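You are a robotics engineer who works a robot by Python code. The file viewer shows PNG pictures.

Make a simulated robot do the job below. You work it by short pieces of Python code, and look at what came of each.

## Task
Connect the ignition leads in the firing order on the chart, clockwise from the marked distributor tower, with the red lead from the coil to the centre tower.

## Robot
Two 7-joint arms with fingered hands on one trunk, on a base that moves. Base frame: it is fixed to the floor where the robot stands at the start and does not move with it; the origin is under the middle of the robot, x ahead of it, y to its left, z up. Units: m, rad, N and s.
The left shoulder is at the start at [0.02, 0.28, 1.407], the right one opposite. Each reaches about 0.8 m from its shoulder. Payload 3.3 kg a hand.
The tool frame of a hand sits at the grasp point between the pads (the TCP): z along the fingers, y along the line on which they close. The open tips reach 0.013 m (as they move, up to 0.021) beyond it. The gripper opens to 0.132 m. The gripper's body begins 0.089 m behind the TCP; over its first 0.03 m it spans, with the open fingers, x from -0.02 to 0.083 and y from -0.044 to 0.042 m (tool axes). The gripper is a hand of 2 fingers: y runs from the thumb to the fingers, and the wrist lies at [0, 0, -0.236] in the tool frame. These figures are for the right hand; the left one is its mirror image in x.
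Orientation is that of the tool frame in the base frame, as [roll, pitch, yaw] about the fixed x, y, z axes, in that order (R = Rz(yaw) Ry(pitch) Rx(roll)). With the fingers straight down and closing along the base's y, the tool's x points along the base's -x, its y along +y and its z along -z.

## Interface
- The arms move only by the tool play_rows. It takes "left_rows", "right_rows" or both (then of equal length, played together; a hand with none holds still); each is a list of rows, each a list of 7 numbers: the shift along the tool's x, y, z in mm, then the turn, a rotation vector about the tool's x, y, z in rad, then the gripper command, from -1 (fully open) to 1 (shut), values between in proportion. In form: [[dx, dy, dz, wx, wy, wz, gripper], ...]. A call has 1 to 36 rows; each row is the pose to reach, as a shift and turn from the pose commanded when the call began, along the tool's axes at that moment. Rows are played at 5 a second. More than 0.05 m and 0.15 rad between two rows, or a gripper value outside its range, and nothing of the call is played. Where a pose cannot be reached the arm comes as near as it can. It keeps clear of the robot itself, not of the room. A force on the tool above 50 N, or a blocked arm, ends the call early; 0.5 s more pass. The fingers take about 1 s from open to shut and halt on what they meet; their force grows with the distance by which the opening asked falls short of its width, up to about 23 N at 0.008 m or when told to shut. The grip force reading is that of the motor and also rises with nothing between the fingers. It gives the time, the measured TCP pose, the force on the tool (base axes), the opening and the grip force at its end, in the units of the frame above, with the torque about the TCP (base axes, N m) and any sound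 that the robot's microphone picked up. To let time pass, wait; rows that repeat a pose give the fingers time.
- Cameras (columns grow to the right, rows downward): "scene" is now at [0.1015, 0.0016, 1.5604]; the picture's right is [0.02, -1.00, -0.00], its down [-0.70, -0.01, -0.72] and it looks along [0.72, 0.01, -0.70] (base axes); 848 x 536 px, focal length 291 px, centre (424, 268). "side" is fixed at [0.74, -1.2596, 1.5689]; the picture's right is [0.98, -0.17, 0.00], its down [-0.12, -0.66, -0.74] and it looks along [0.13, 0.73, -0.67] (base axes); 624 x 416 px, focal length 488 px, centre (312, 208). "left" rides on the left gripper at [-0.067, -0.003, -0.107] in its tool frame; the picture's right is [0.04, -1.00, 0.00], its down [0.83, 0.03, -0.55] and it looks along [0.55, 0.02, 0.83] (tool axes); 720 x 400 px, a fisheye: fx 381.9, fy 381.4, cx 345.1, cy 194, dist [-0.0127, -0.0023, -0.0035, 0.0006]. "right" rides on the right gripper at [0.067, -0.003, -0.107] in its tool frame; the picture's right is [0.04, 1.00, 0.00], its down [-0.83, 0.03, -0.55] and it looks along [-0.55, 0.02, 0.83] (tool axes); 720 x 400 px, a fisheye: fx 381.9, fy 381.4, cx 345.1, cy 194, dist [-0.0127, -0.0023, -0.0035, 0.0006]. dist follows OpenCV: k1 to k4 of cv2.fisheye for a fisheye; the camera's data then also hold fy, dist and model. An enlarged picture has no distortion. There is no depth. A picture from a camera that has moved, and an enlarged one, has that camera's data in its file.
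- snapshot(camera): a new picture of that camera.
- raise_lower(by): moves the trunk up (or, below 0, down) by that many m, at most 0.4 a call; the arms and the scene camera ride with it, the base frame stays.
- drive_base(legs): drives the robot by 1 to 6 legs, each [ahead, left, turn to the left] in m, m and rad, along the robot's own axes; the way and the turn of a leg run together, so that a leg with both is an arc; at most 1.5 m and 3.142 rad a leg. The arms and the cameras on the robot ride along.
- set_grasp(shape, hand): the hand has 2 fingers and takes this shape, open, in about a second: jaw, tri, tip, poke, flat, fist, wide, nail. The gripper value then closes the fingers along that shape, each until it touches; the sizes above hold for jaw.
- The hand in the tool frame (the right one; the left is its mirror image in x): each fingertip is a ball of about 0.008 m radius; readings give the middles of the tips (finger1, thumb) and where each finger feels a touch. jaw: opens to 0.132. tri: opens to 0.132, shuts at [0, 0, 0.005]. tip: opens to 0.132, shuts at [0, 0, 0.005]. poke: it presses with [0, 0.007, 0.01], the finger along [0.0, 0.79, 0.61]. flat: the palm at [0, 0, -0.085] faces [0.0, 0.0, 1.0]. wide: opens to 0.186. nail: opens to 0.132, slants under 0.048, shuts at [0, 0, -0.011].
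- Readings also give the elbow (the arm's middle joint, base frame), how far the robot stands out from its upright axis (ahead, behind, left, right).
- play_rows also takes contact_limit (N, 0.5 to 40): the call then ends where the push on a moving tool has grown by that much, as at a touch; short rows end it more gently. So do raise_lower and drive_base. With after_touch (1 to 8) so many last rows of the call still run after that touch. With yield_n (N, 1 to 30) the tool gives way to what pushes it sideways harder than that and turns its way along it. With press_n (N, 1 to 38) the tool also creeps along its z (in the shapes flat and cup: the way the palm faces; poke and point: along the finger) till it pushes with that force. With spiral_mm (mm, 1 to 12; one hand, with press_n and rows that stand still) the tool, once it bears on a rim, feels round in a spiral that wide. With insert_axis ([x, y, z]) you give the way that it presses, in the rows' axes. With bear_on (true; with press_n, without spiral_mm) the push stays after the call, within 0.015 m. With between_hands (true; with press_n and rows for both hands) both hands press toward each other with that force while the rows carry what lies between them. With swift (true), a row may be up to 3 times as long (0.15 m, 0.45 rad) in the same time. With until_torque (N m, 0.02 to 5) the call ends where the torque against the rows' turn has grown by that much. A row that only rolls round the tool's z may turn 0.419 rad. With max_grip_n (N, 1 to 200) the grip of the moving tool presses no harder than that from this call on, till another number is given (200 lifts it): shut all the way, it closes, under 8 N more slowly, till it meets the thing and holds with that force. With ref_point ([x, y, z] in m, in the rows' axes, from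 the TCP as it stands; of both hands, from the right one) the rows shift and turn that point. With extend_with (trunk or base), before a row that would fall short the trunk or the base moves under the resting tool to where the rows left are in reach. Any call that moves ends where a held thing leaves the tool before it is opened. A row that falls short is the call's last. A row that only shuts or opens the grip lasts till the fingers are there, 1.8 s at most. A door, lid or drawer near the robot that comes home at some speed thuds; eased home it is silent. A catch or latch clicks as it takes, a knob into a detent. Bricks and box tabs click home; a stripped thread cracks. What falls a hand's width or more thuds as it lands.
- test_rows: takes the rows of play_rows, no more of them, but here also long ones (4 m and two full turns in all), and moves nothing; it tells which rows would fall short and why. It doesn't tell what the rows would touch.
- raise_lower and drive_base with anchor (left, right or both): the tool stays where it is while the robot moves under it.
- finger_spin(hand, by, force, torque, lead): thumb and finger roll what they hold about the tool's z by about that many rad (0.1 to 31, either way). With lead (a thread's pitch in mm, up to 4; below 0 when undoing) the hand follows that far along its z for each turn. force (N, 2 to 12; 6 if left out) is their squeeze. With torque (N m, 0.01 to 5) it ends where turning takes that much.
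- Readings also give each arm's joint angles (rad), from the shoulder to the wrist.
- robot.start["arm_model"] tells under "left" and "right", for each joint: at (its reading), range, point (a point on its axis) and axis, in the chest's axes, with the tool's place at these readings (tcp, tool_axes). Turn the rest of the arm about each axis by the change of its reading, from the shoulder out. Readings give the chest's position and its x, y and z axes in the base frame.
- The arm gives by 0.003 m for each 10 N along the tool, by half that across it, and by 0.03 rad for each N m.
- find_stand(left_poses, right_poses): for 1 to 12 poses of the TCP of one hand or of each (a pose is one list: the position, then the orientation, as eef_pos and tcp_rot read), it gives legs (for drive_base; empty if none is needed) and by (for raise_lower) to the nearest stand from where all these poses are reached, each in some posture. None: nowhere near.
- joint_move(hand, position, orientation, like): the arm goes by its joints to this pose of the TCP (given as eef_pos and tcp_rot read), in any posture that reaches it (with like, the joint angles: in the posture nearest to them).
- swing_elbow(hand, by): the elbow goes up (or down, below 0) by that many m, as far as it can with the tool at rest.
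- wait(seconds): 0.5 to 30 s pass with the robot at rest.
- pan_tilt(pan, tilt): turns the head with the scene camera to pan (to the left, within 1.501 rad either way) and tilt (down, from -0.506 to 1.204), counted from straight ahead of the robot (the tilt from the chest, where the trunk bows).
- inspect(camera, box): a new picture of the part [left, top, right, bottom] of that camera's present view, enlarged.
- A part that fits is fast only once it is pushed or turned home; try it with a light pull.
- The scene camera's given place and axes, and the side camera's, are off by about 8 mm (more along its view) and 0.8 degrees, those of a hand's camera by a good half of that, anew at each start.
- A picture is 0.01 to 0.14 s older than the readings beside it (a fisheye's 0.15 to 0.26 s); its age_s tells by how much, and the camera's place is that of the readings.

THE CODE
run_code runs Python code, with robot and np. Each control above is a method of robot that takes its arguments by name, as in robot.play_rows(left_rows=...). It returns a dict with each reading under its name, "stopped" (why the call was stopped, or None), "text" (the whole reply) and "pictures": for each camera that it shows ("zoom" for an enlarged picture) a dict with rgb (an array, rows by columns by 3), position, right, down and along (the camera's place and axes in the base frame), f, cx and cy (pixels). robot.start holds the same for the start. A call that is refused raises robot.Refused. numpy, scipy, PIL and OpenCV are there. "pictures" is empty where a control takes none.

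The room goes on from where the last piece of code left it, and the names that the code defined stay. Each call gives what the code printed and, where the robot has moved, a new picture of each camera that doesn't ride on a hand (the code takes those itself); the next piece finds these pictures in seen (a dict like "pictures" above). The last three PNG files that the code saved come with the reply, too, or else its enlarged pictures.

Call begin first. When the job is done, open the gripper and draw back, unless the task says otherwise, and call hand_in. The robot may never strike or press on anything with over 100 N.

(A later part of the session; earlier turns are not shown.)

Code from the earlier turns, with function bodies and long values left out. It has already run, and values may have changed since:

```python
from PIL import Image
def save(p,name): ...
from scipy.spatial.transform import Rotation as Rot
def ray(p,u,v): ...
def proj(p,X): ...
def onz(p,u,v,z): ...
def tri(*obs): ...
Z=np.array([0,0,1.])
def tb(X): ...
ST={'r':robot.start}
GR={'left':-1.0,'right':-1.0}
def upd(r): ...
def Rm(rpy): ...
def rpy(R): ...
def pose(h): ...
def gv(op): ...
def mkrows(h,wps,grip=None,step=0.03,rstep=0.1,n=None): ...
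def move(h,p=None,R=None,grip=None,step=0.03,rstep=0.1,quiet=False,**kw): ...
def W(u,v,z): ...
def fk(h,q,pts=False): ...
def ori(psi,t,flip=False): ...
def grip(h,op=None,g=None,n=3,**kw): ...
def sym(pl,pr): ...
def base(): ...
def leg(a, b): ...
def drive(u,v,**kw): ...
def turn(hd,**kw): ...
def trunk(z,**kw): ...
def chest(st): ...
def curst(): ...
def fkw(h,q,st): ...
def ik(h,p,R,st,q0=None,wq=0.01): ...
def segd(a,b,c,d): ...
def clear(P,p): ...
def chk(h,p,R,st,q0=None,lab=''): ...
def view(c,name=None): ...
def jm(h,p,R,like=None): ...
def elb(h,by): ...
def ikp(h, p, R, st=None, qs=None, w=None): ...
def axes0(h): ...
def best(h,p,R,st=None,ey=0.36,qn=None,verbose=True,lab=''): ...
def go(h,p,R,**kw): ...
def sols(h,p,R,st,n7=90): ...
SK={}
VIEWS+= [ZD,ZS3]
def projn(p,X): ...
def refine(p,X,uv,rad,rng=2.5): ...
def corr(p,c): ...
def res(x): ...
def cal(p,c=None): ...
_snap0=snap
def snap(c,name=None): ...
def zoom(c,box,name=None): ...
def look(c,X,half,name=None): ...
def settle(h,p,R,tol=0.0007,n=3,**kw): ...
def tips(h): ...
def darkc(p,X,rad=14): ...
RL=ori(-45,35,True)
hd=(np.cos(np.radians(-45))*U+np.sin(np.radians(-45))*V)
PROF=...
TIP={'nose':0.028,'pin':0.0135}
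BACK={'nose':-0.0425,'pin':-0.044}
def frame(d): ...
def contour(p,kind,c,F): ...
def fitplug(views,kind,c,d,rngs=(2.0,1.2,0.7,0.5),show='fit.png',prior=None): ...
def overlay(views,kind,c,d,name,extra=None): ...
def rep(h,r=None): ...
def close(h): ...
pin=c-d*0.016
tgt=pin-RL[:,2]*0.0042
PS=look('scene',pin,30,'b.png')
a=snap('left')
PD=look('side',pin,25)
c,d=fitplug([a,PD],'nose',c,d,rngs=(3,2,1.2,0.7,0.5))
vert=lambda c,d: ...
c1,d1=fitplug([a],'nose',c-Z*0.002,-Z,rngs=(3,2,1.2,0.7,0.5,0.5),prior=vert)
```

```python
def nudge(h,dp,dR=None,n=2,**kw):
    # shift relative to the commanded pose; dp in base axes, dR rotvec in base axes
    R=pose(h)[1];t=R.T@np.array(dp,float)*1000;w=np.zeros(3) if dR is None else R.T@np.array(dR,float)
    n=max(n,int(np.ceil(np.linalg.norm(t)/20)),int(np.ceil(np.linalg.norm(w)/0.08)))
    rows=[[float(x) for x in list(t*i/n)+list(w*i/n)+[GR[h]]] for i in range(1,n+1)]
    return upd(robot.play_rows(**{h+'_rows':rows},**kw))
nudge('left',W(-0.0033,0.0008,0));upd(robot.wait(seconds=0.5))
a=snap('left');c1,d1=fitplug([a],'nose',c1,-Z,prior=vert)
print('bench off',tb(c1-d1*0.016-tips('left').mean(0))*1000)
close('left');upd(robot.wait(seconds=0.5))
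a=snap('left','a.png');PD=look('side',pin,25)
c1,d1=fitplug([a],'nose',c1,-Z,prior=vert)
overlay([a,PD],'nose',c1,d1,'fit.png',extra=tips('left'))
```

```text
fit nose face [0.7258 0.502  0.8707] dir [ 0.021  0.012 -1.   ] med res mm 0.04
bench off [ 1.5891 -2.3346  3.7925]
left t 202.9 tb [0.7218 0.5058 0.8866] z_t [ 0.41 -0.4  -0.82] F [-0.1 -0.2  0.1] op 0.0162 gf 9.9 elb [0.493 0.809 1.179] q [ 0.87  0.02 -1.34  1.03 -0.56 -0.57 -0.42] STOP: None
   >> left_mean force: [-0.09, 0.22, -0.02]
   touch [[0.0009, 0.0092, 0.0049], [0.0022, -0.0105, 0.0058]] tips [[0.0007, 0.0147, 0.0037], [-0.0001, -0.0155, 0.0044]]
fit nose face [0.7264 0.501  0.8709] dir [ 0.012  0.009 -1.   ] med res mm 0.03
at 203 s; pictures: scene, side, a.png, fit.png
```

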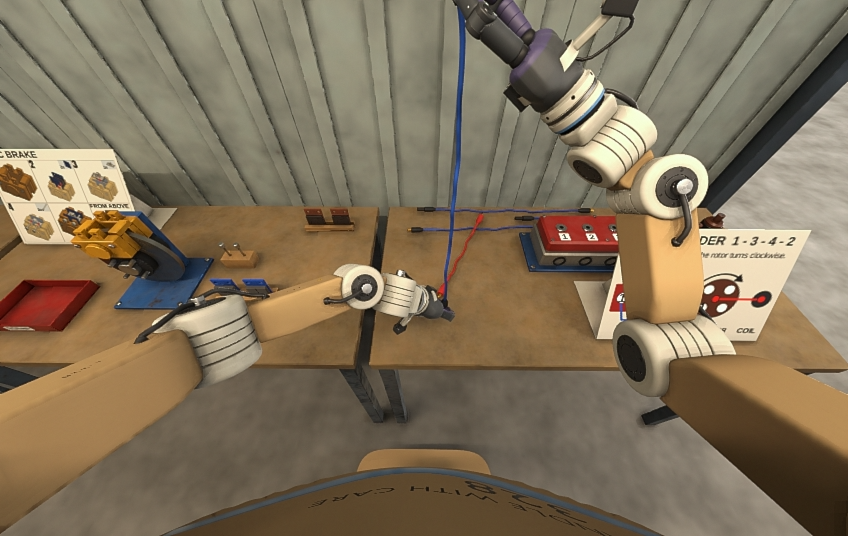

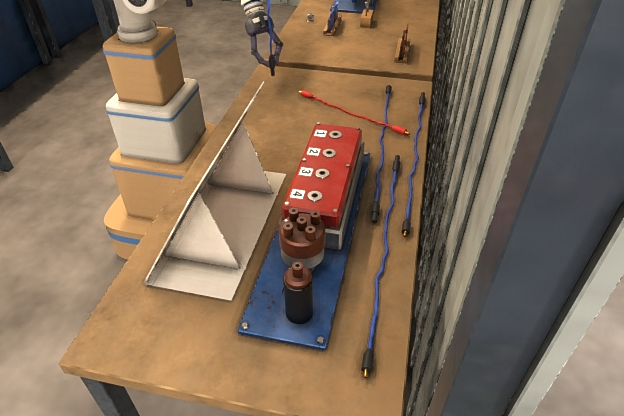

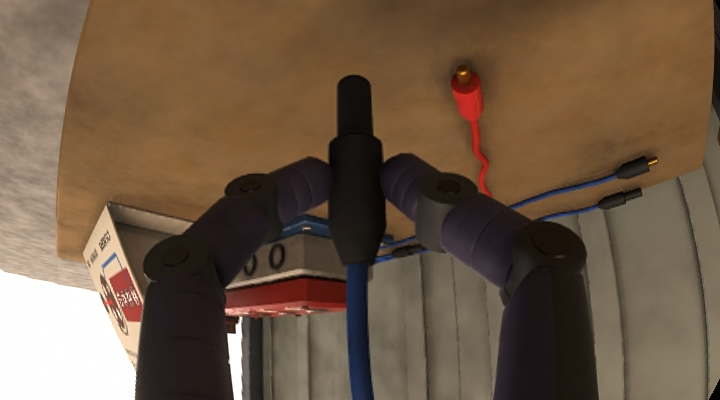

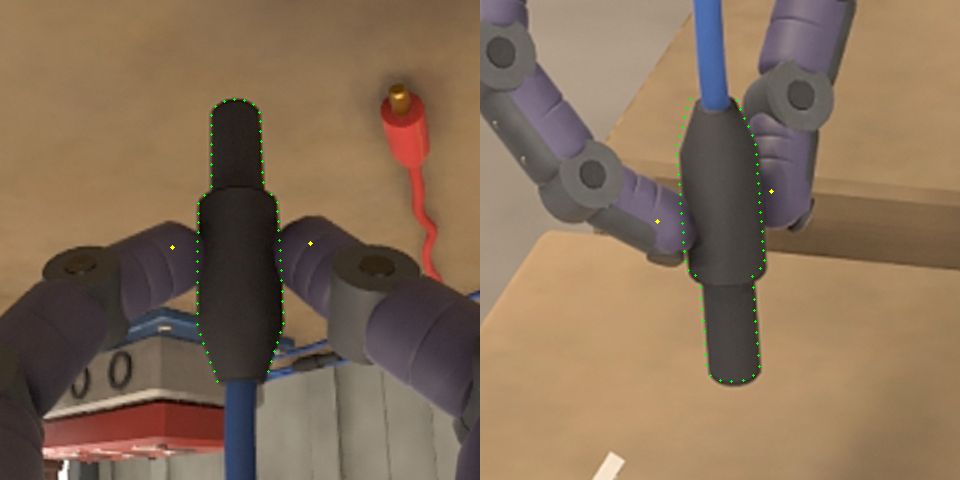

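```python
rep('left');print(ST['r'].get('left_touch'))
grip('left',0.024,n=5);grip('left',0.026,n=3)
nudge('left',hd*0.003+Z*0.0015);upd(robot.wait(seconds=4))
for i in range(3):
    upd(robot.wait(seconds=0.5));a=snap('left');c1,d1=fitplug([a],'nose',c1,-Z,prior=vert)
    print('bench off',tb(c1-d1*0.016-tips('left').mean(0))*1000)
```

```text
left t 203.4 tb [0.7218 0.5058 0.8866] z_t [ 0.41 -0.4  -0.82] F [ 0.1  0.2 -0.5] op 0.0161 gf 10.2 elb [0.493 0.809 1.179] q [ 0.87  0.02 -1.34  1.03 -0.56 -0.57 -0.42] STOP: None
   >> left_mean force: [-0.05, -0.55, 0.13]
[[0.0012, 0.0093, 0.0057], [0.0022, -0.0101, 0.0066]]
fit nose face [0.7253 0.5036 0.8705] dir [ 0.021  0.012 -1.   ] med res mm 0.07
bench off [-0.3455  0.9882  0.7662]
fit nose face [0.7253 0.5036 0.8705] dir [ 0.021  0.012 -1.   ] med res mm 0.06
bench off [-0.3517  0.9887  0.7429]
fit nose face [0.7253 0.5036 0.8704] dir [ 0.02   0.013 -1.   ] med res mm 0.06
bench off [-0.3002  0.937   0.7076]
at 212 s; pictures: scene, side, fit.png
```

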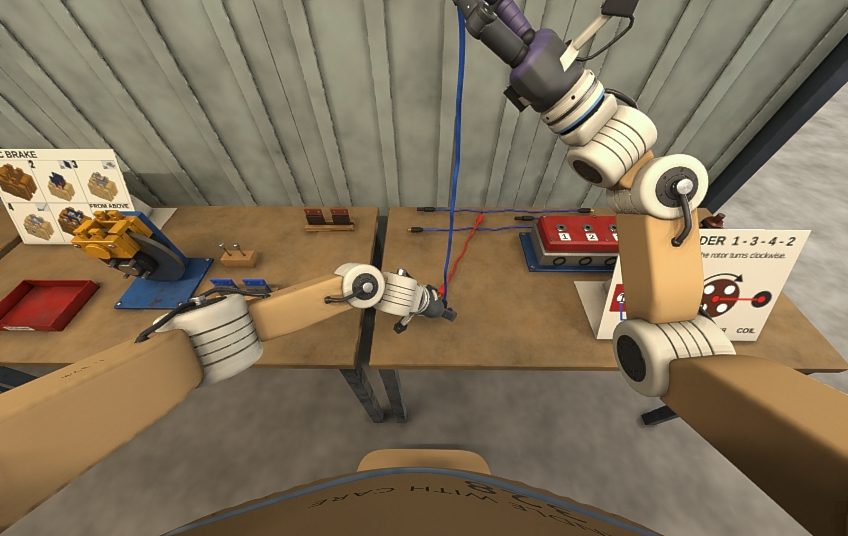

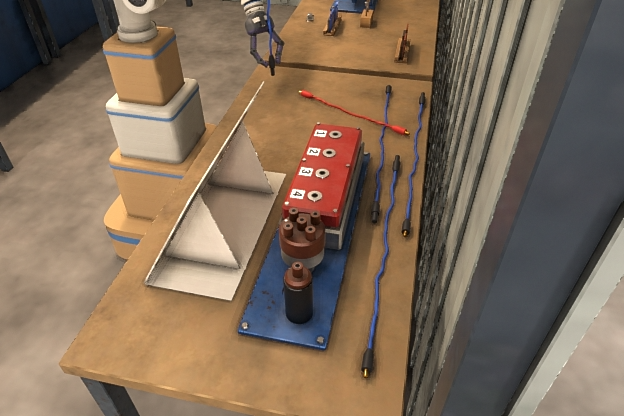

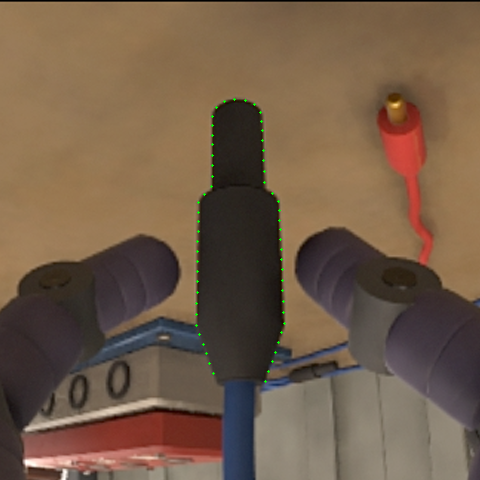

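```python
close('left');upd(robot.wait(seconds=0.5));print(ST['r']['left_finger_force'],ST['r'].get('left_touch'))
a=snap('left','a.png');c1,d1=fitplug([a],'nose',c1,-Z,prior=vert)
print('bench off',tb(c1-d1*0.016-tips('left').mean(0))*1000)
INH={}
def inhand(h,kind,c,d):
    p,R=pose(h);INH[h]=(kind,R.T@(c-p),R.T@d);print('in hand',h,kind,INH[h][1]*1000,INH[h][2])
def plugw(h):
    p,R=pose(h);k,c,d=INH[h];return p+R@c,R@d
inhand('left','nose',c1,d1)
p,R=pose('right');dt=np.array([np.sin(np.radians(35)),0,np.cos(np.radians(35))])
b=snap('right');c2,d2=fitplug([b],'pin',p+R@(np.array([0,-0.001,0.003])+dt*0.019),R@dt,prior=lambda c,d:(R.T@d-dt)*10,show='b.png');inhand('right','pin',c2,d2)
```

```text
left t 214.1 tb [0.7234 0.5045 0.8894] z_t [ 0.41 -0.4  -0.82] F [0.1 0.2 0.4] op 0.0196 gf 23.1 elb [0.493 0.804 1.18 ] q [ 0.88  0.01 -1.34  1.02 -0.57 -0.57 -0.42] STOP: None
   >> left_mean force: [0.07, -0.12, -0.12]
   touch [[0.0013, 0.009, 0.0042], [-0.001, -0.01, 0.0029]] tips [[0.0004, 0.014, 0.0041], [-0.0008, -0.0145, 0.0027]]
23.1 [[0.0009, 0.0085, 0.0039], [-0.0008, -0.0108, 0.0031]]
fit nose face [0.7248 0.504  0.8711] dir [ 0.028  0.018 -0.999] med res mm 0.04
bench off [-0.4738  0.266   0.6184]
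in hand left nose [-9.3779 -0.5598 15.7409] [-0.5691 -0.0284  0.8218]
fit pin face [0.7329 0.5291 1.4884] dir [0.111 0.313 0.943] med res mm 0.04
in hand right pin [ 8.6233 -2.6687 20.0671] [ 0.5764 -0.0046  0.8172]
at 215 s; pictures: scene, side, a.png, fit.png, b.png
```

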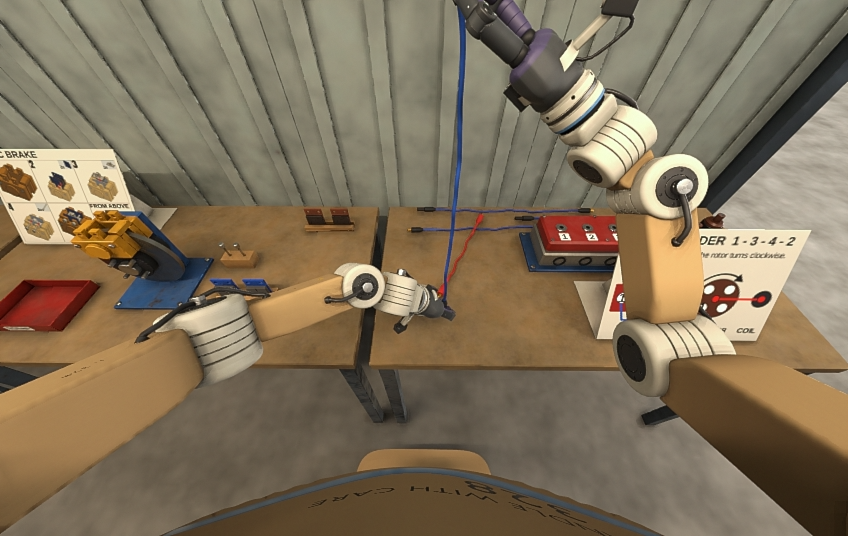

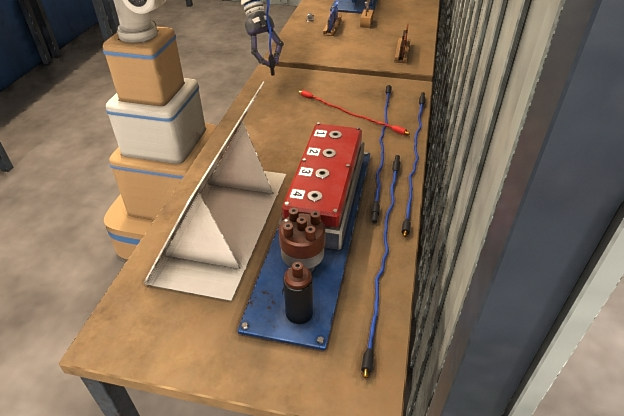

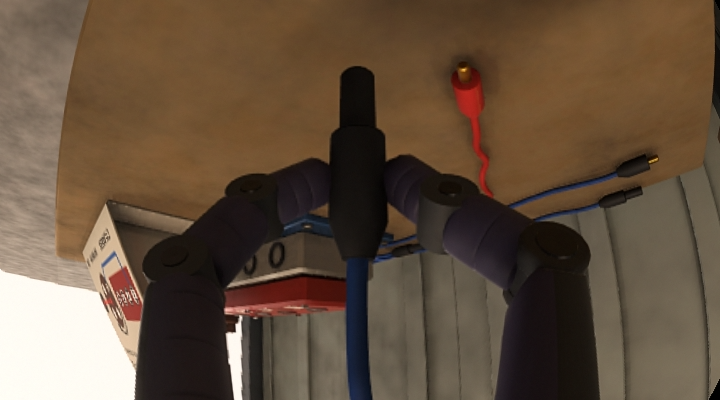

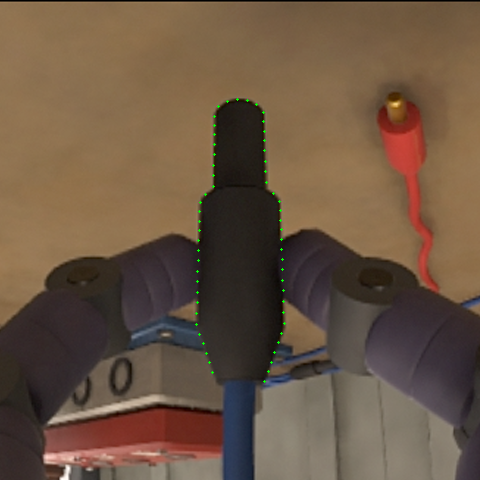

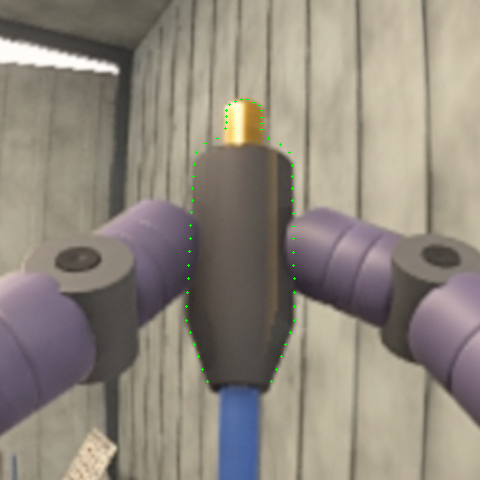

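```python
PROF['pin']=[PROF['nose'][0],[(0,0.0034),(0.0125,0.0034),(0.014,0.002)]];BACK['pin']=-0.0415;TIP['pin']=0.014
def roll(R,deg): return R@Rot.from_euler('z',np.radians(deg)).as_matrix()
best('left',W(0.78,0.70,1.17),ori(-45,45,True));best('right',W(0.78,0.42,1.22),ori(45,50))
move('left',W(0.77,0.60,1.02),ori(-45,38,True),step=0.02)
elb('left',0.08)
move('right',W(0.78,0.44,1.36),ori(60,100,True),step=0.02,rstep=0.08)
move('left',W(0.78,0.68,1.15),ori(-45,45,True),step=0.02)
move('right',W(0.8,0.42,1.28),roll(ori(50,80,True),-80),step=0.02,rstep=0.08)
snap('right','a.png');
```

```text
best left mg 0.74 q [ 1.77  0.74 -1.77  1.75 -0.72 -0.06  0.25] elb [0.5  1.01 1.4 ] wr [0.66 0.82 1.34] chart [0.994, 0.874, 0.813, 0.632] fkerr 0.0011
   best right mg 0.59 q [ 1.67  0.75 -1.47  1.8  -0.88 -0.13  0.25] elb [0.5  0.09 1.39] wr [0.65 0.29 1.37] chart [0.492, 0.471, 0.441, 0.387] fkerr 0.0010
left t 216.8 tb [0.7705 0.6006 1.0204] z_t [ 0.43 -0.44 -0.79] F [-0.  -0.4 -0.1] op 0.0195 gf 23.1 elb [0.519 0.902 1.232] q [ 1.06  0.33 -1.11  1.39 -0.99 -0.53 -0.19] STOP: None
left t 218.0 tb [0.7707 0.6003 1.0204] z_t [ 0.43 -0.44 -0.79] F [-0.2 -0.5 -0.9] op 0.0195 gf 22.9 elb [0.542 0.905 1.312] q [ 1.4   0.36 -1.71  1.45 -0.69 -0.29  0.16] STOP: None
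right t 220.6 tb [0.778  0.4432 1.3609] z_t [0.5  0.85 0.17] F [-0.1 -0.5 -0.3] op 0.0184 gf 23.1 elb [0.472 0.158 1.185] q [ 0.74  0.41 -0.12  1.73 -0.92  0.05  2.53] STOP: None
left t 222.8 tb [0.7791 0.6809 1.1484] z_t [ 0.5  -0.5  -0.71] F [ 0.3  0.9 -0.1] op 0.0195 gf 22.9 elb [0.503 0.998 1.37 ] q [ 1.61  0.7  -1.6   1.74 -0.8  -0.16  0.2 ] STOP: None
right t 226.8 tb [0.7995 0.4182 1.2799] z_t [ 0.63  0.76 -0.17] F [-0.1  0.1  0. ] op 0.0184 gf 22.9 elb [0.461 0.101 1.221] q [ 0.85  0.66 -0.45  1.8  -0.84 -0.16  1.35] STOP: None
at 227 s; pictures: scene, side, a.png
```

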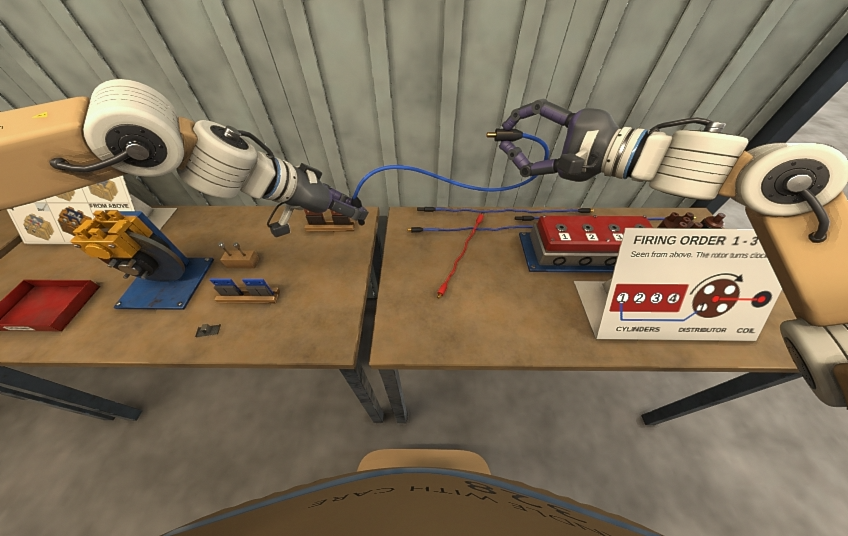

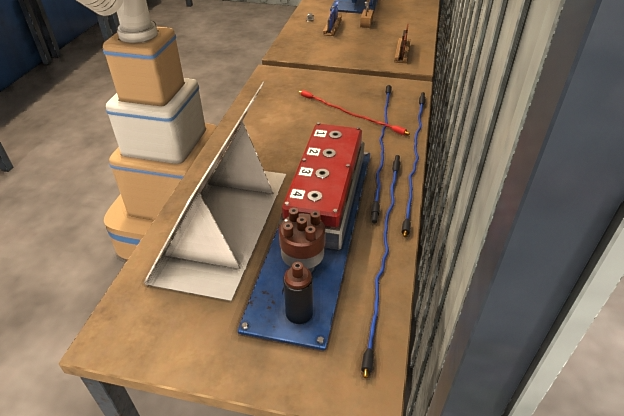

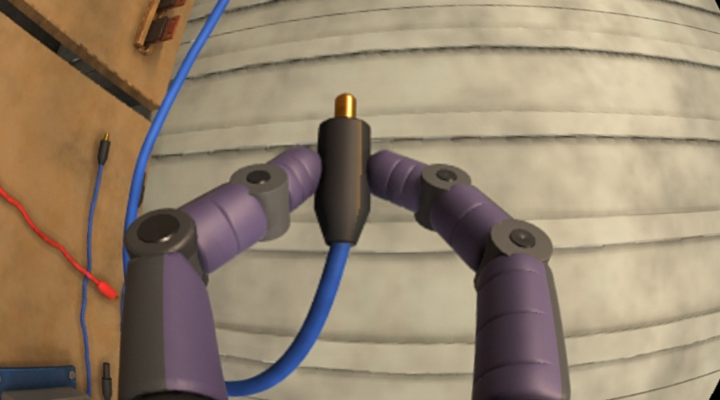

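```python
elb('right',0.1)
move('right',W(0.8,0.42,1.22),roll(ori(48,60,True),-130),step=0.02,rstep=0.07)
move('right',W(0.8,0.42,1.15),ori(45,42),step=0.02,rstep=0.07)
upd(robot.wait(seconds=1))
a=snap('left');b=snap('right');Image.fromarray(np.hstack([a['rgb'],b['rgb']])).save('a.png')
```

```text
right t 228.5 tb [0.7994 0.4181 1.28  ] z_t [ 0.63  0.76 -0.17] F [-0.5  0.2  0.3] op 0.0184 gf 23.0 elb [0.456 0.051 1.324] q [ 1.35  0.94 -1.35  1.84 -0.24 -0.03  1.64] STOP: None
right t 231.7 tb [0.8003 0.4204 1.2187] z_t [ 0.58  0.64 -0.5 ] F [-0.3 -0.7 -0.7] op 0.0184 gf 22.9 elb [0.484 0.074 1.366] q [ 1.59  0.83 -1.56  1.77 -0.55 -0.08  0.94] STOP: None
right t 234.9 tb [0.8013 0.4194 1.1528] z_t [ 0.47  0.47 -0.75] F [ 1.1  0.  -0.3] op 0.0184 gf 23.1 elb [0.518 0.125 1.401] q [ 1.75  0.6  -1.8   1.59 -0.73 -0.03  0.24] STOP: None
at 236 s; pictures: scene, side, a.png
```

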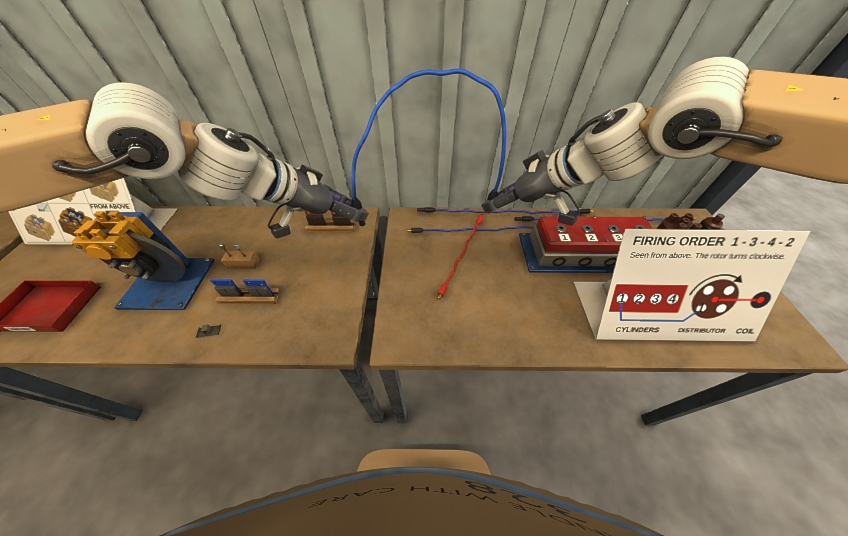

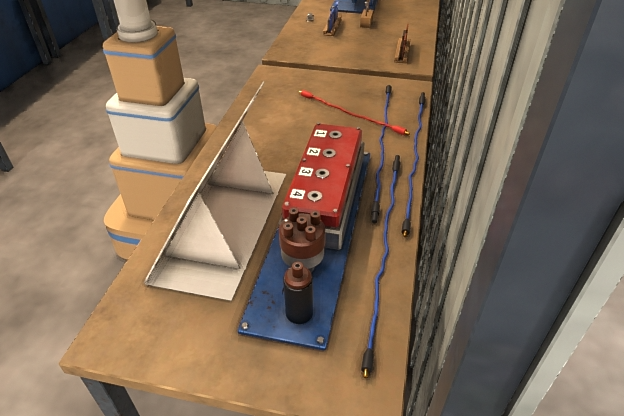

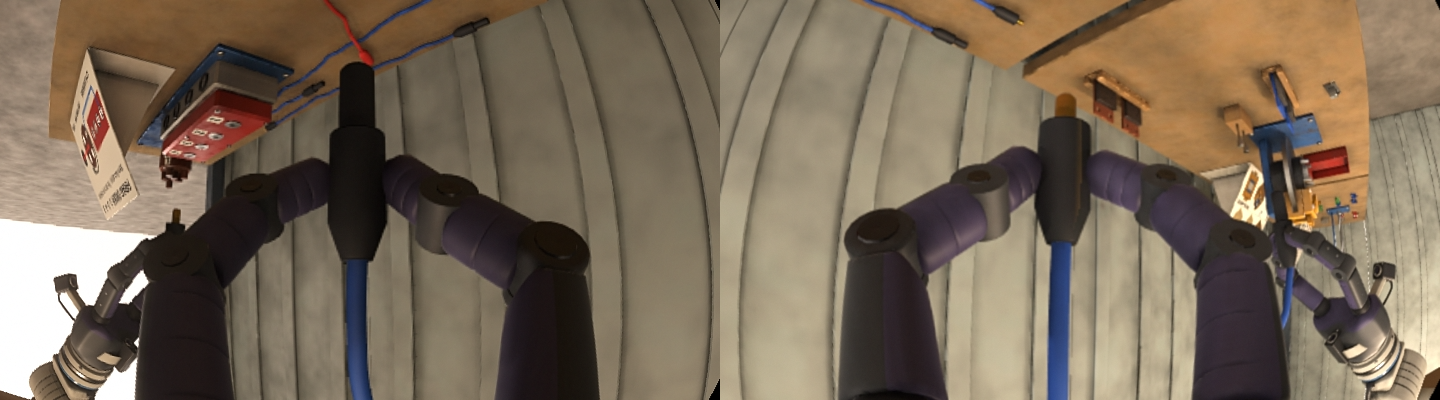

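```python
drive(0.28,-0.11);drive(0.455,-0.11)
def target(h,S,psi,hgt):
    # tool pose that holds the plug upright with its tip hgt over socket S
    k,c,d=INH[h];R0=ori(psi,35,h=='left');dw=R0@d;ax=np.cross(dw,-Z);s=np.linalg.norm(ax)
    R=Rot.from_rotvec(ax/max(s,1e-9)*np.arcsin(s)).as_matrix()@R0
    return S+Z*hgt-R@(c+d*TIP[k]),R
def move2(pl,Rl,pr,Rr,step=0.02,rstep=0.06,**kw):
    n=1
    for h,p,R in (('left',pl,Rl),('right',pr,Rr)): n=max(n,len(mkrows(h,[(p,R)],step=step,rstep=rstep)))
    r=upd(robot.play_rows(left_rows=mkrows('left',[(pl,Rl)],n=n),right_rows=mkrows('right',[(pr,Rr)],n=n),**kw));rep('left');rep('right');return r
pl,Rl=target('left',SK['w3'],-35,0.012);pr,Rr=target('right',SK['BL'],40,0.012)
best('left',pl,Rl);best('right',pr,Rr)
move2(pl+Z*0.07,Rl,pr+Z*0.05,Rr)
upd(robot.wait(seconds=1))
a=snap('left');b=snap('right');Image.fromarray(np.hstack([a['rgb'],b['rgb']])).save('a.png')
```

```text
base [ 0.2818 -0.1184  0.5468] stop None
base [ 0.4582 -0.1061  0.8333] stop None
   best left mg 0.71 q [ 1.15  0.31 -1.49  1.2  -0.72 -0.39 -0.02] elb [0.74 0.24 1.25] wr [0.89 0.06 1.15] chart [0.285, 0.177, 0.13, 0.104] fkerr 0.0013
   best right mg 0.72 q [ 1.23  0.35 -1.53  1.2  -0.74 -0.29 -0.05] elb [ 0.75 -0.46  1.27] wr [ 0.92 -0.28  1.17] chart [0.284, 0.205, 0.161, 0.133] fkerr 0.0013
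left t 244.4 tb [ 1.0001 -0.0215  1.0256] z_t [ 0.46 -0.35 -0.82] F [ 0.1  0.4 -0.6] op 0.019 gf 22.7 elb [0.752 0.251 1.316] q [ 1.42  0.34 -1.68  1.37 -0.79 -0.3   0.28] STOP: None
right t 244.4 tb [ 1.0161 -0.194   1.0265] z_t [ 0.44  0.37 -0.81] F [ 0.2 -0.8  0.4] op 0.0184 gf 22.4 elb [ 0.762 -0.459  1.338] q [ 1.51  0.36 -1.85  1.35 -0.66 -0.17  0.26] STOP: None
at 246 s; pictures: scene, side, a.png
```

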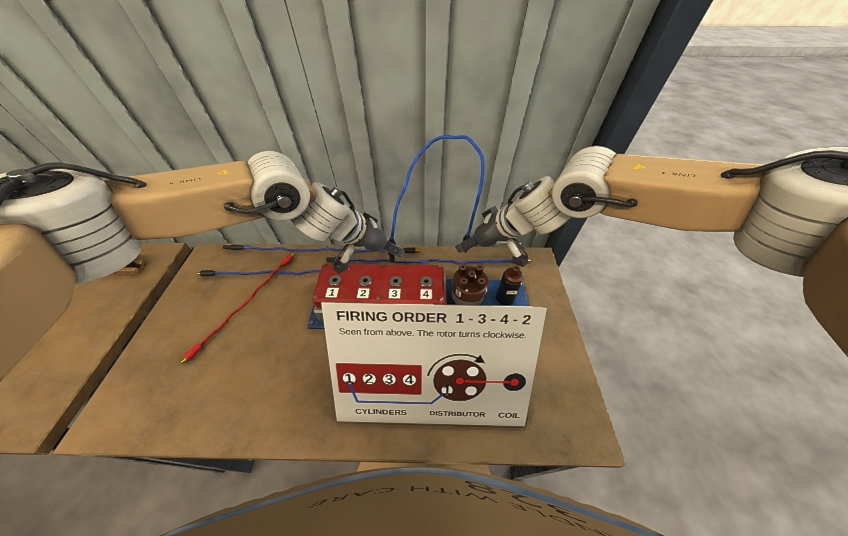

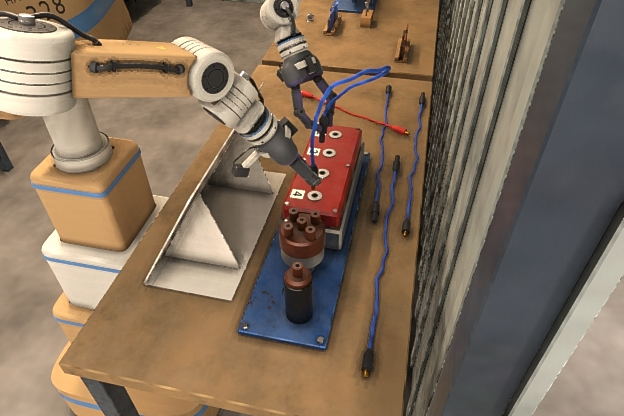

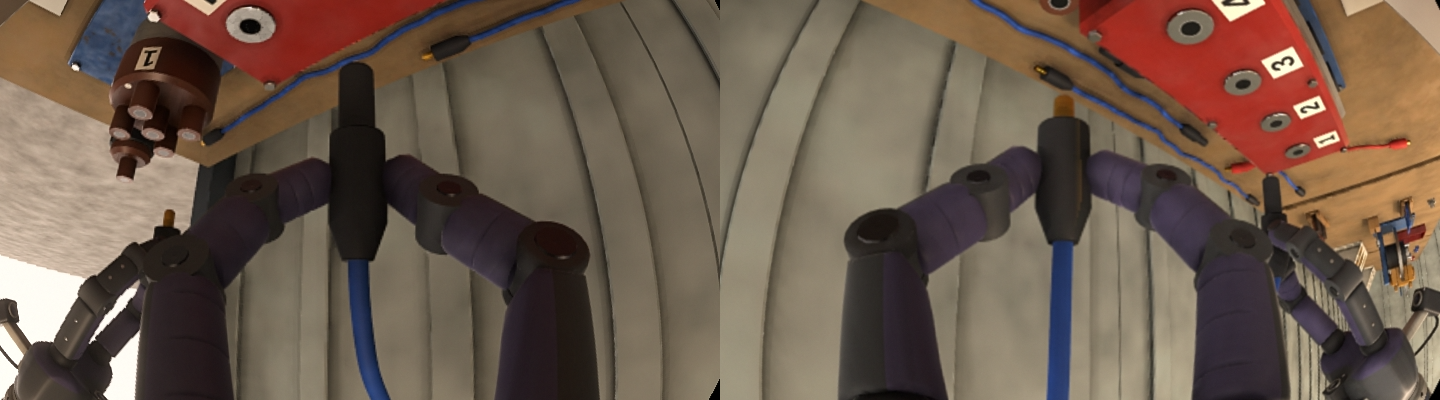

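```python
move2(pl,Rl,pr,Rr,step=0.012)
upd(robot.wait(seconds=1))
def allviews(h,cams=('own','other','scene','side')):
    c,d=plugw(h);o='right' if h=='left' else 'left';X=c+d*0.005;out={}
    for k in cams:
        cam={'own':h,'other':o}.get(k,k)
        if k=='own': out[k]=snap(cam);continue
        p=snap(cam);dist=np.linalg.norm(X-p['position']);a=projn(p,X)[0];H,Wd=p['rgb'].shape[:2]
        if not(0<a[0]<Wd and 0<a[1]<H): continue
        zc=(X-p['position'])@p['along'] if cam in('scene','side') else dist
        out[k]=look(cam,X,max(0.06*p['f']/zc,20))
    return out
def ring(S,r):
    an=np.linspace(0,2*np.pi,16,endpoint=False);return S+np.c_[np.cos(an),np.sin(an),0*an]*r
VL=allviews('left');VR=allviews('right');print(list(VL),list(VR))
overlay(list(VL.values()),'nose',*plugw('left'),'a.png',extra=ring(SK['w3'],0.0066))
overlay(list(VR.values()),'pin',*plugw('right'),'b.png',extra=ring(SK['BL'],0.004))
```

```text
left t 249.0 tb [ 0.9991 -0.0221  0.9508] z_t [ 0.45 -0.34 -0.82] F [ 0.2 -0.  -0.5] op 0.019 gf 23.4 elb [0.744 0.234 1.281] q [ 1.29  0.28 -1.77  1.2  -0.6  -0.27  0.18] STOP: None
right t 249.0 tb [ 1.0215 -0.1967  0.9772] z_t [ 0.44  0.38 -0.81] F [-0.1  0.3  0.1] op 0.0184 gf 23.2 elb [ 0.757 -0.447  1.31 ] q [ 1.43  0.31 -1.93  1.21 -0.54 -0.13  0.2 ] STOP: None
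['own', 'other', 'scene', 'side'] ['own', 'other', 'scene', 'side']
at 250 s; pictures: scene, side, a.png, b.png
```

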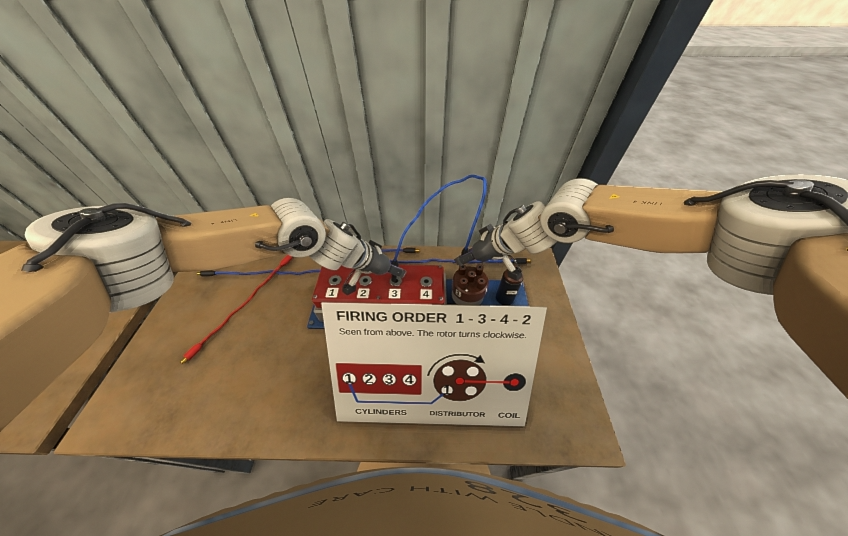

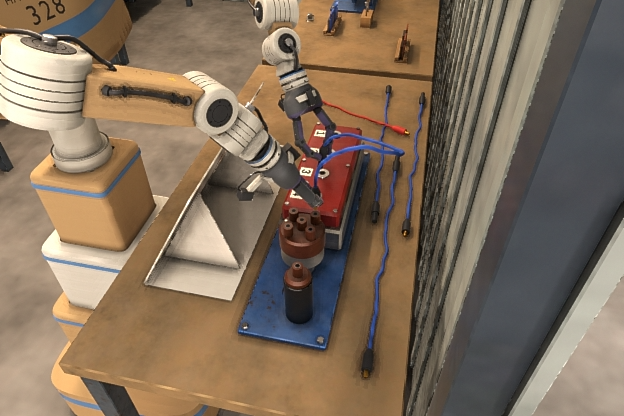

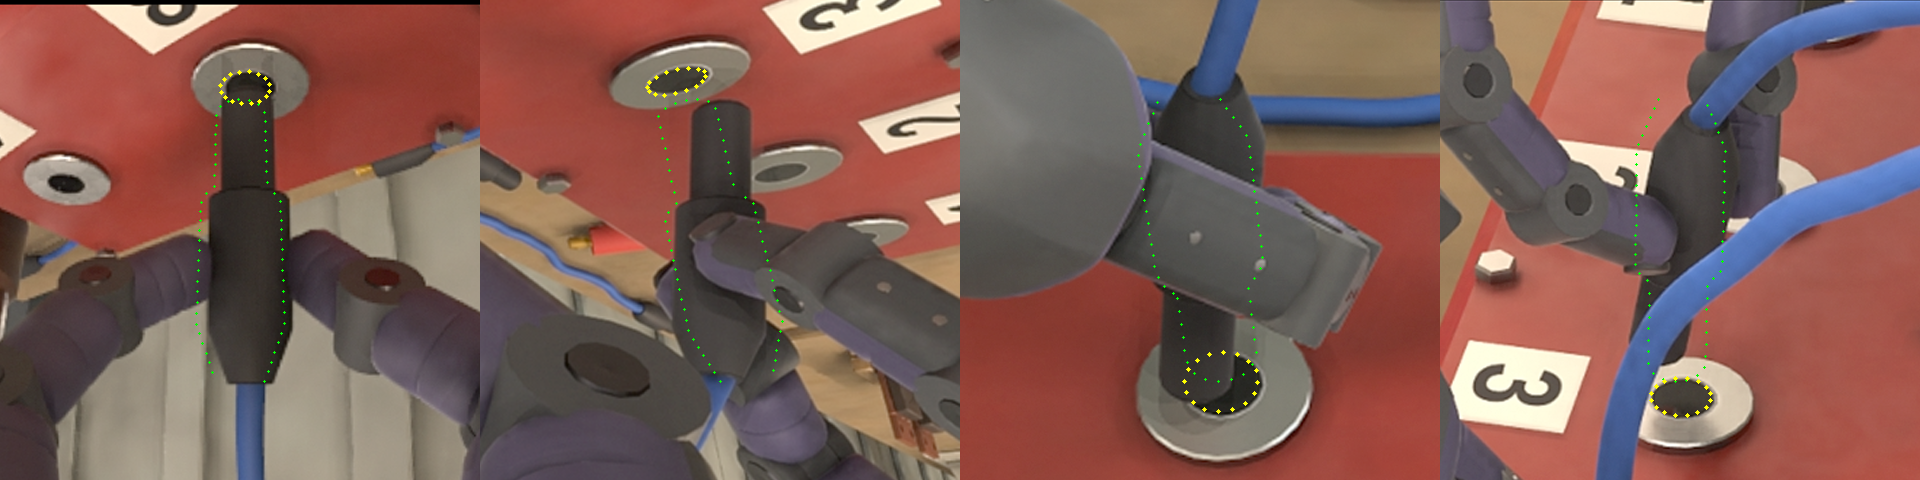

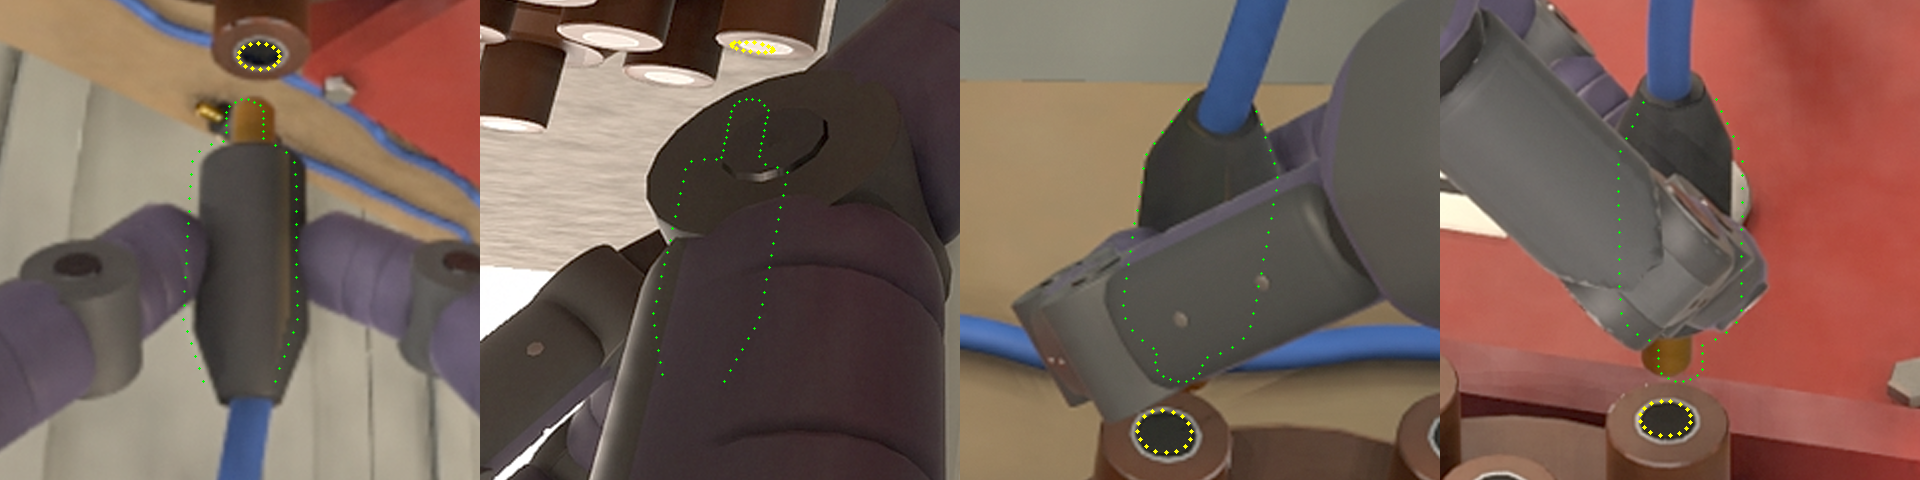

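```python
for v in VIEWS[:15:2]:
    p,R=v['tcp'];print(v['cam'],(R.T@(v['position']-p)*1000).round(1),(R.T@v['along']).round(4))
_contour0=contour
def contour(p,kind,c,F):
    M,N=_contour0(p,kind,c,F)
    if p.get('sr') is not None:
        k=np.zeros(len(M),bool)
        for a,b in p['sr']: k|=(M[:,2]>=a)&(M[:,2]<=b)
        M,N=M[k],N[k]
    return M,N
def V_(v,*sr,w=1):
    q=dict(v);q['sr']=sr;q['w']=w;return q
def tiltguess(h,deg):
    # rotate the in-hand guess about the pinch line
    c,d=plugw(h);p,R=pose(h);pc=p+R@np.array([0,0,0.0035]);Q=Rot.from_rotvec(R[:,1]*np.radians(deg)).as_matrix()
    return pc+Q@(c-pc),Q@d
c,d=tiltguess('left',-12);print(tb(d))
cl,dl=fitplug([VL['own'],V_(VL['other'],(0.0,0.03)),V_(VL['scene'],(0.006,0.02),(-0.042,-0.029))],'nose',c,d,rngs=(3,2,1.2,.7,.5),show='a.png')
print('tip-socket',tb(cl+dl*0.028-SK['w3'])*1000)
c,d=plugw('right')
cr,dr=fitplug([VR['own'],V_(VR['scene'],(-0.042,-0.022)),V_(VR['side'],(0.008,0.02),(-0.042,-0.034))],'pin',c,d,rngs=(3,2,1.2,.7,.5),show='b.png')
print('tip-socket',tb(cr+dr*0.014-SK['BL'])*1000)
```

```text
left [ -67.9   -3.1 -106.6] [0.5519 0.0246 0.8336]
left [ -66.7   -3.1 -107.5] [0.5503 0.0244 0.8346]
left [ -69.    -2.3 -106.6] [0.5518 0.0234 0.8336]
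left [ -66.5   -3.1 -106.6] [0.5521 0.0223 0.8336]
right [  66.1   -2.2 -105. ] [-0.5537  0.0199  0.8325]
right [  67.9   -3.8 -107.1] [-0.5507  0.0234  0.8344]
right [  66.4   -2.5 -106.1] [-0.5523  0.0225  0.8334]
right [  67.8   -1.6 -107.3] [-0.5536  0.0224  0.8325]
[-0.1748  0.1167 -0.9777]
fit nose face [ 0.9995 -0.0201  0.9324] dir [-0.207  0.129 -0.97 ] med res mm 0.07
tip-socket [-7.2385  5.55    9.6362]
fit pin face [ 1.0237 -0.1959  0.9575] dir [-0.018 -0.018 -1.   ] med res mm 0.06
tip-socket [-0.5488 -1.4208 12.6416]
at 250 s; pictures: a.png, b.png
```

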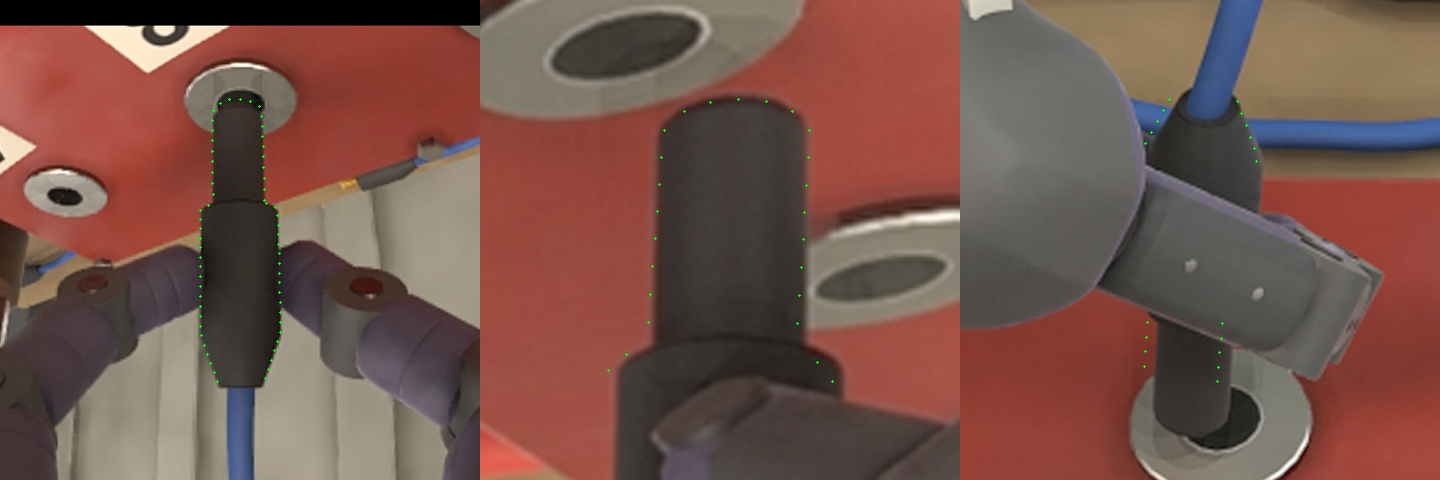

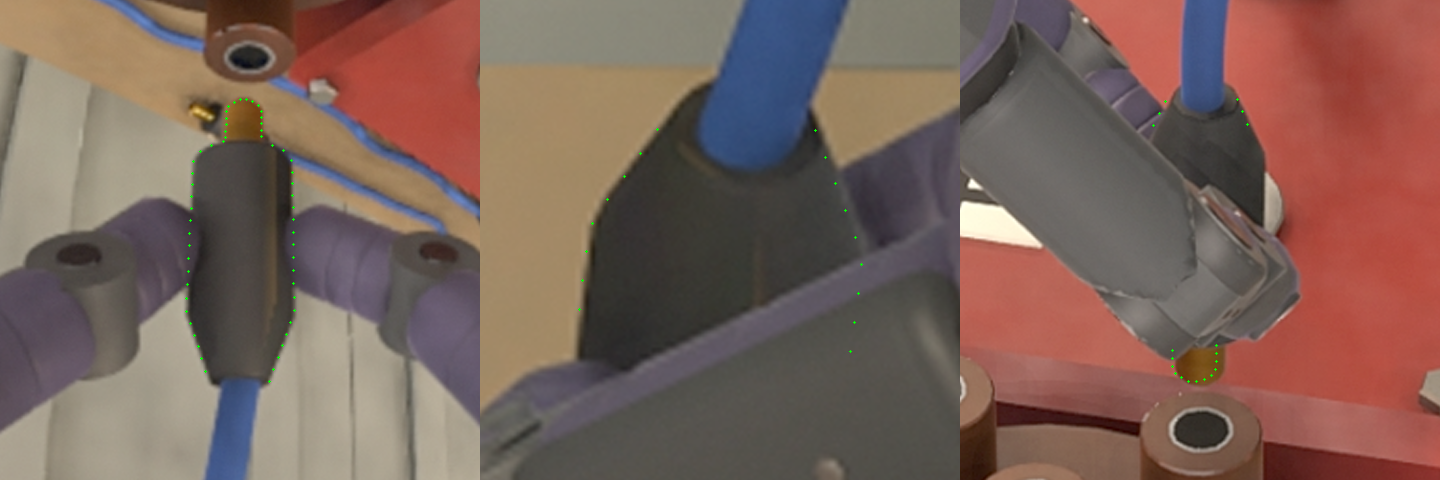

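```python
def F(h,t=0.6):
    r=upd(robot.wait(seconds=t));return tb(np.array(r[h+'_mean force'])).round(2)
nudge('right',W(0.0005,0.0012,-0.0095));print(F('right'))
inhand_prev=INH['right']
VR=allviews('right',('own','side'))
cr,dr=fitplug([VR['own'],V_(VR['side'],(0.008,0.02),(-0.042,-0.034))],'pin',cr+W(0.0005,0.0012,-0.0095),dr,rngs=(2,1.2,.7,.5),show=None,prior=lambda c,d:(d-dr)*20)
print('tip-socket',tb(cr+dr*0.014-SK['BL'])*1000)
overlay(list(VR.values()),'pin',cr,dr,'b.png',extra=ring(SK['BL'],0.004))
```

```text
[-0.1  -0.3  -0.29]
fit pin face [ 1.0252 -0.1942  0.9487] dir [-0.011 -0.013 -1.   ] med res mm 0.12
tip-socket [1.0195 0.388  3.8294]
at 251 s; pictures: scene, side, b.png
```

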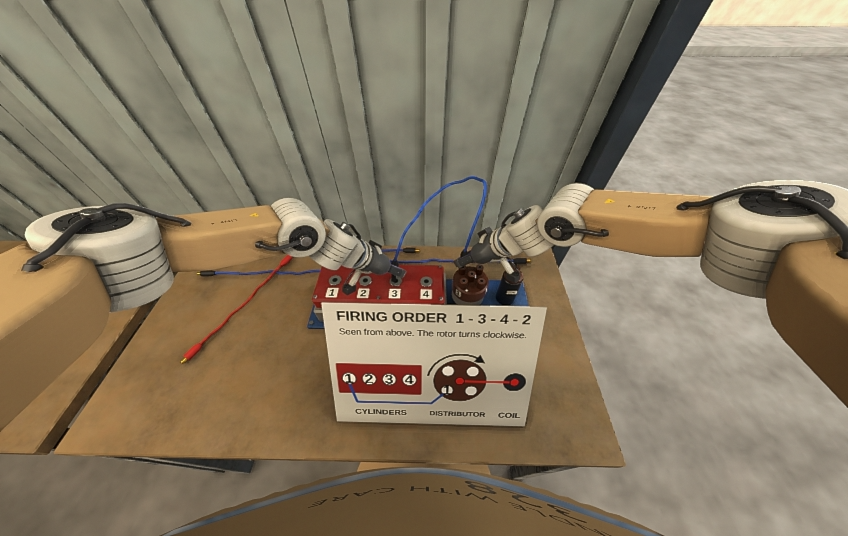

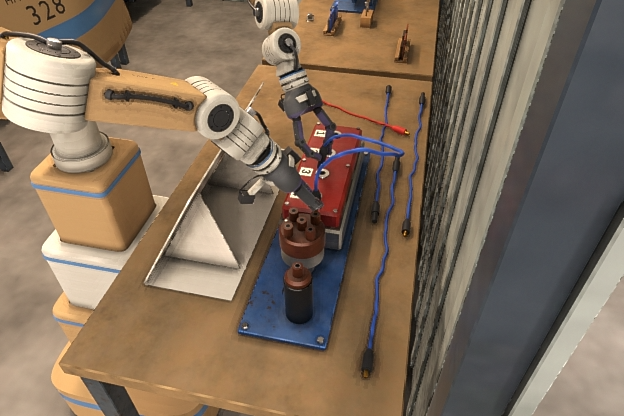

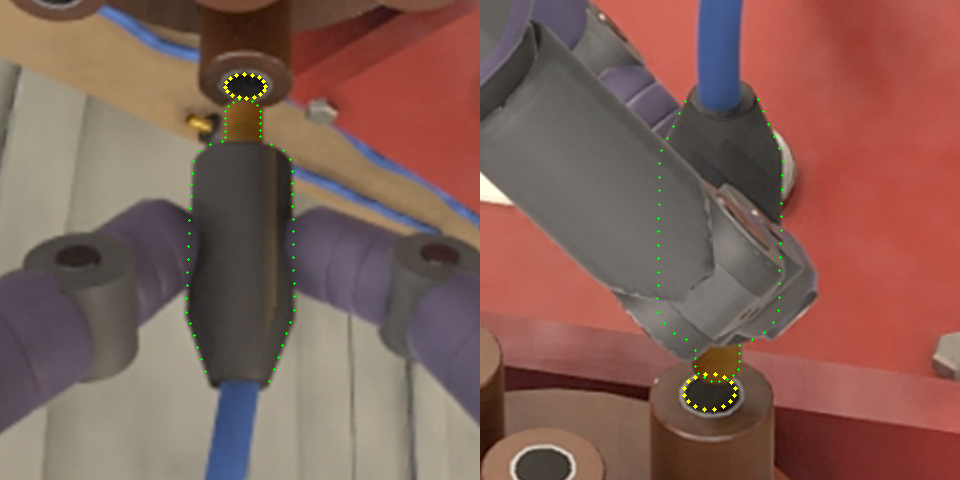

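```python
def tcpc(h):
    p=_snap0(h);B=np.column_stack([p['right'],p['down'],p['along']]);R=pose(h)[1]
    return p['position']-R@np.array([0.0672 if h=='right' else -0.0672,-0.0028,-0.1068])
def push(h,tot,stepmm=2.0,lim=6):
    z0=tcpc(h);done=0
    while done<tot-1e-6:
        s=min(stepmm,tot-done);r=nudge(h,-Z*s*0.001,n=2,contact_limit=lim);done+=s
        snd=[l for l in r['text'].split('\n') if 'sound' in l or 'click' in l]
        f=F(h,0.5);print('cmd %.1f'%done,'moved',tb(tcpc(h)-z0).round(4)*1000,'F',f,'gf',ST['r'][h+'_finger_force'],snd,r['stopped'] and 'STOP')
        if r['stopped'] or f[2]>lim: break
nudge('right',W(-0.0009,-0.0004,0))
push('right',12,2,5)
VR=allviews('right',('own','side'));overlay(list(VR.values()),'pin',*plugw('right'),'b.png',extra=ring(SK['BL'],0.004))
```

```text
cmd 2.0 moved [-0.8 -0.4 -1.1] F [-0.01 -0.01 -0.09] gf 22.7 [] None
cmd 4.0 moved [-1.4 -0.9 -2.6] F [ 0.14  0.4  -0.13] gf 23.1 [] None
cmd 6.0 moved [-0.7 -0.5 -6.1] F [ 0.    0.2  -0.24] gf 23.2 [] None
cmd 8.0 moved [-0.6 -0.4 -7.2] F [-0.15  0.27  0.6 ] gf 22.8 [] None
cmd 10.0 moved [ 0.1 -1.1 -9.4] F [-0.36  0.3   3.3 ] gf 22.3 [] None
cmd 12.0 moved [-1.1 -1.1 -9.7] F [0.2  0.45 4.63] gf 22.8 [] None
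at 259 s; pictures: scene, side, b.png
```

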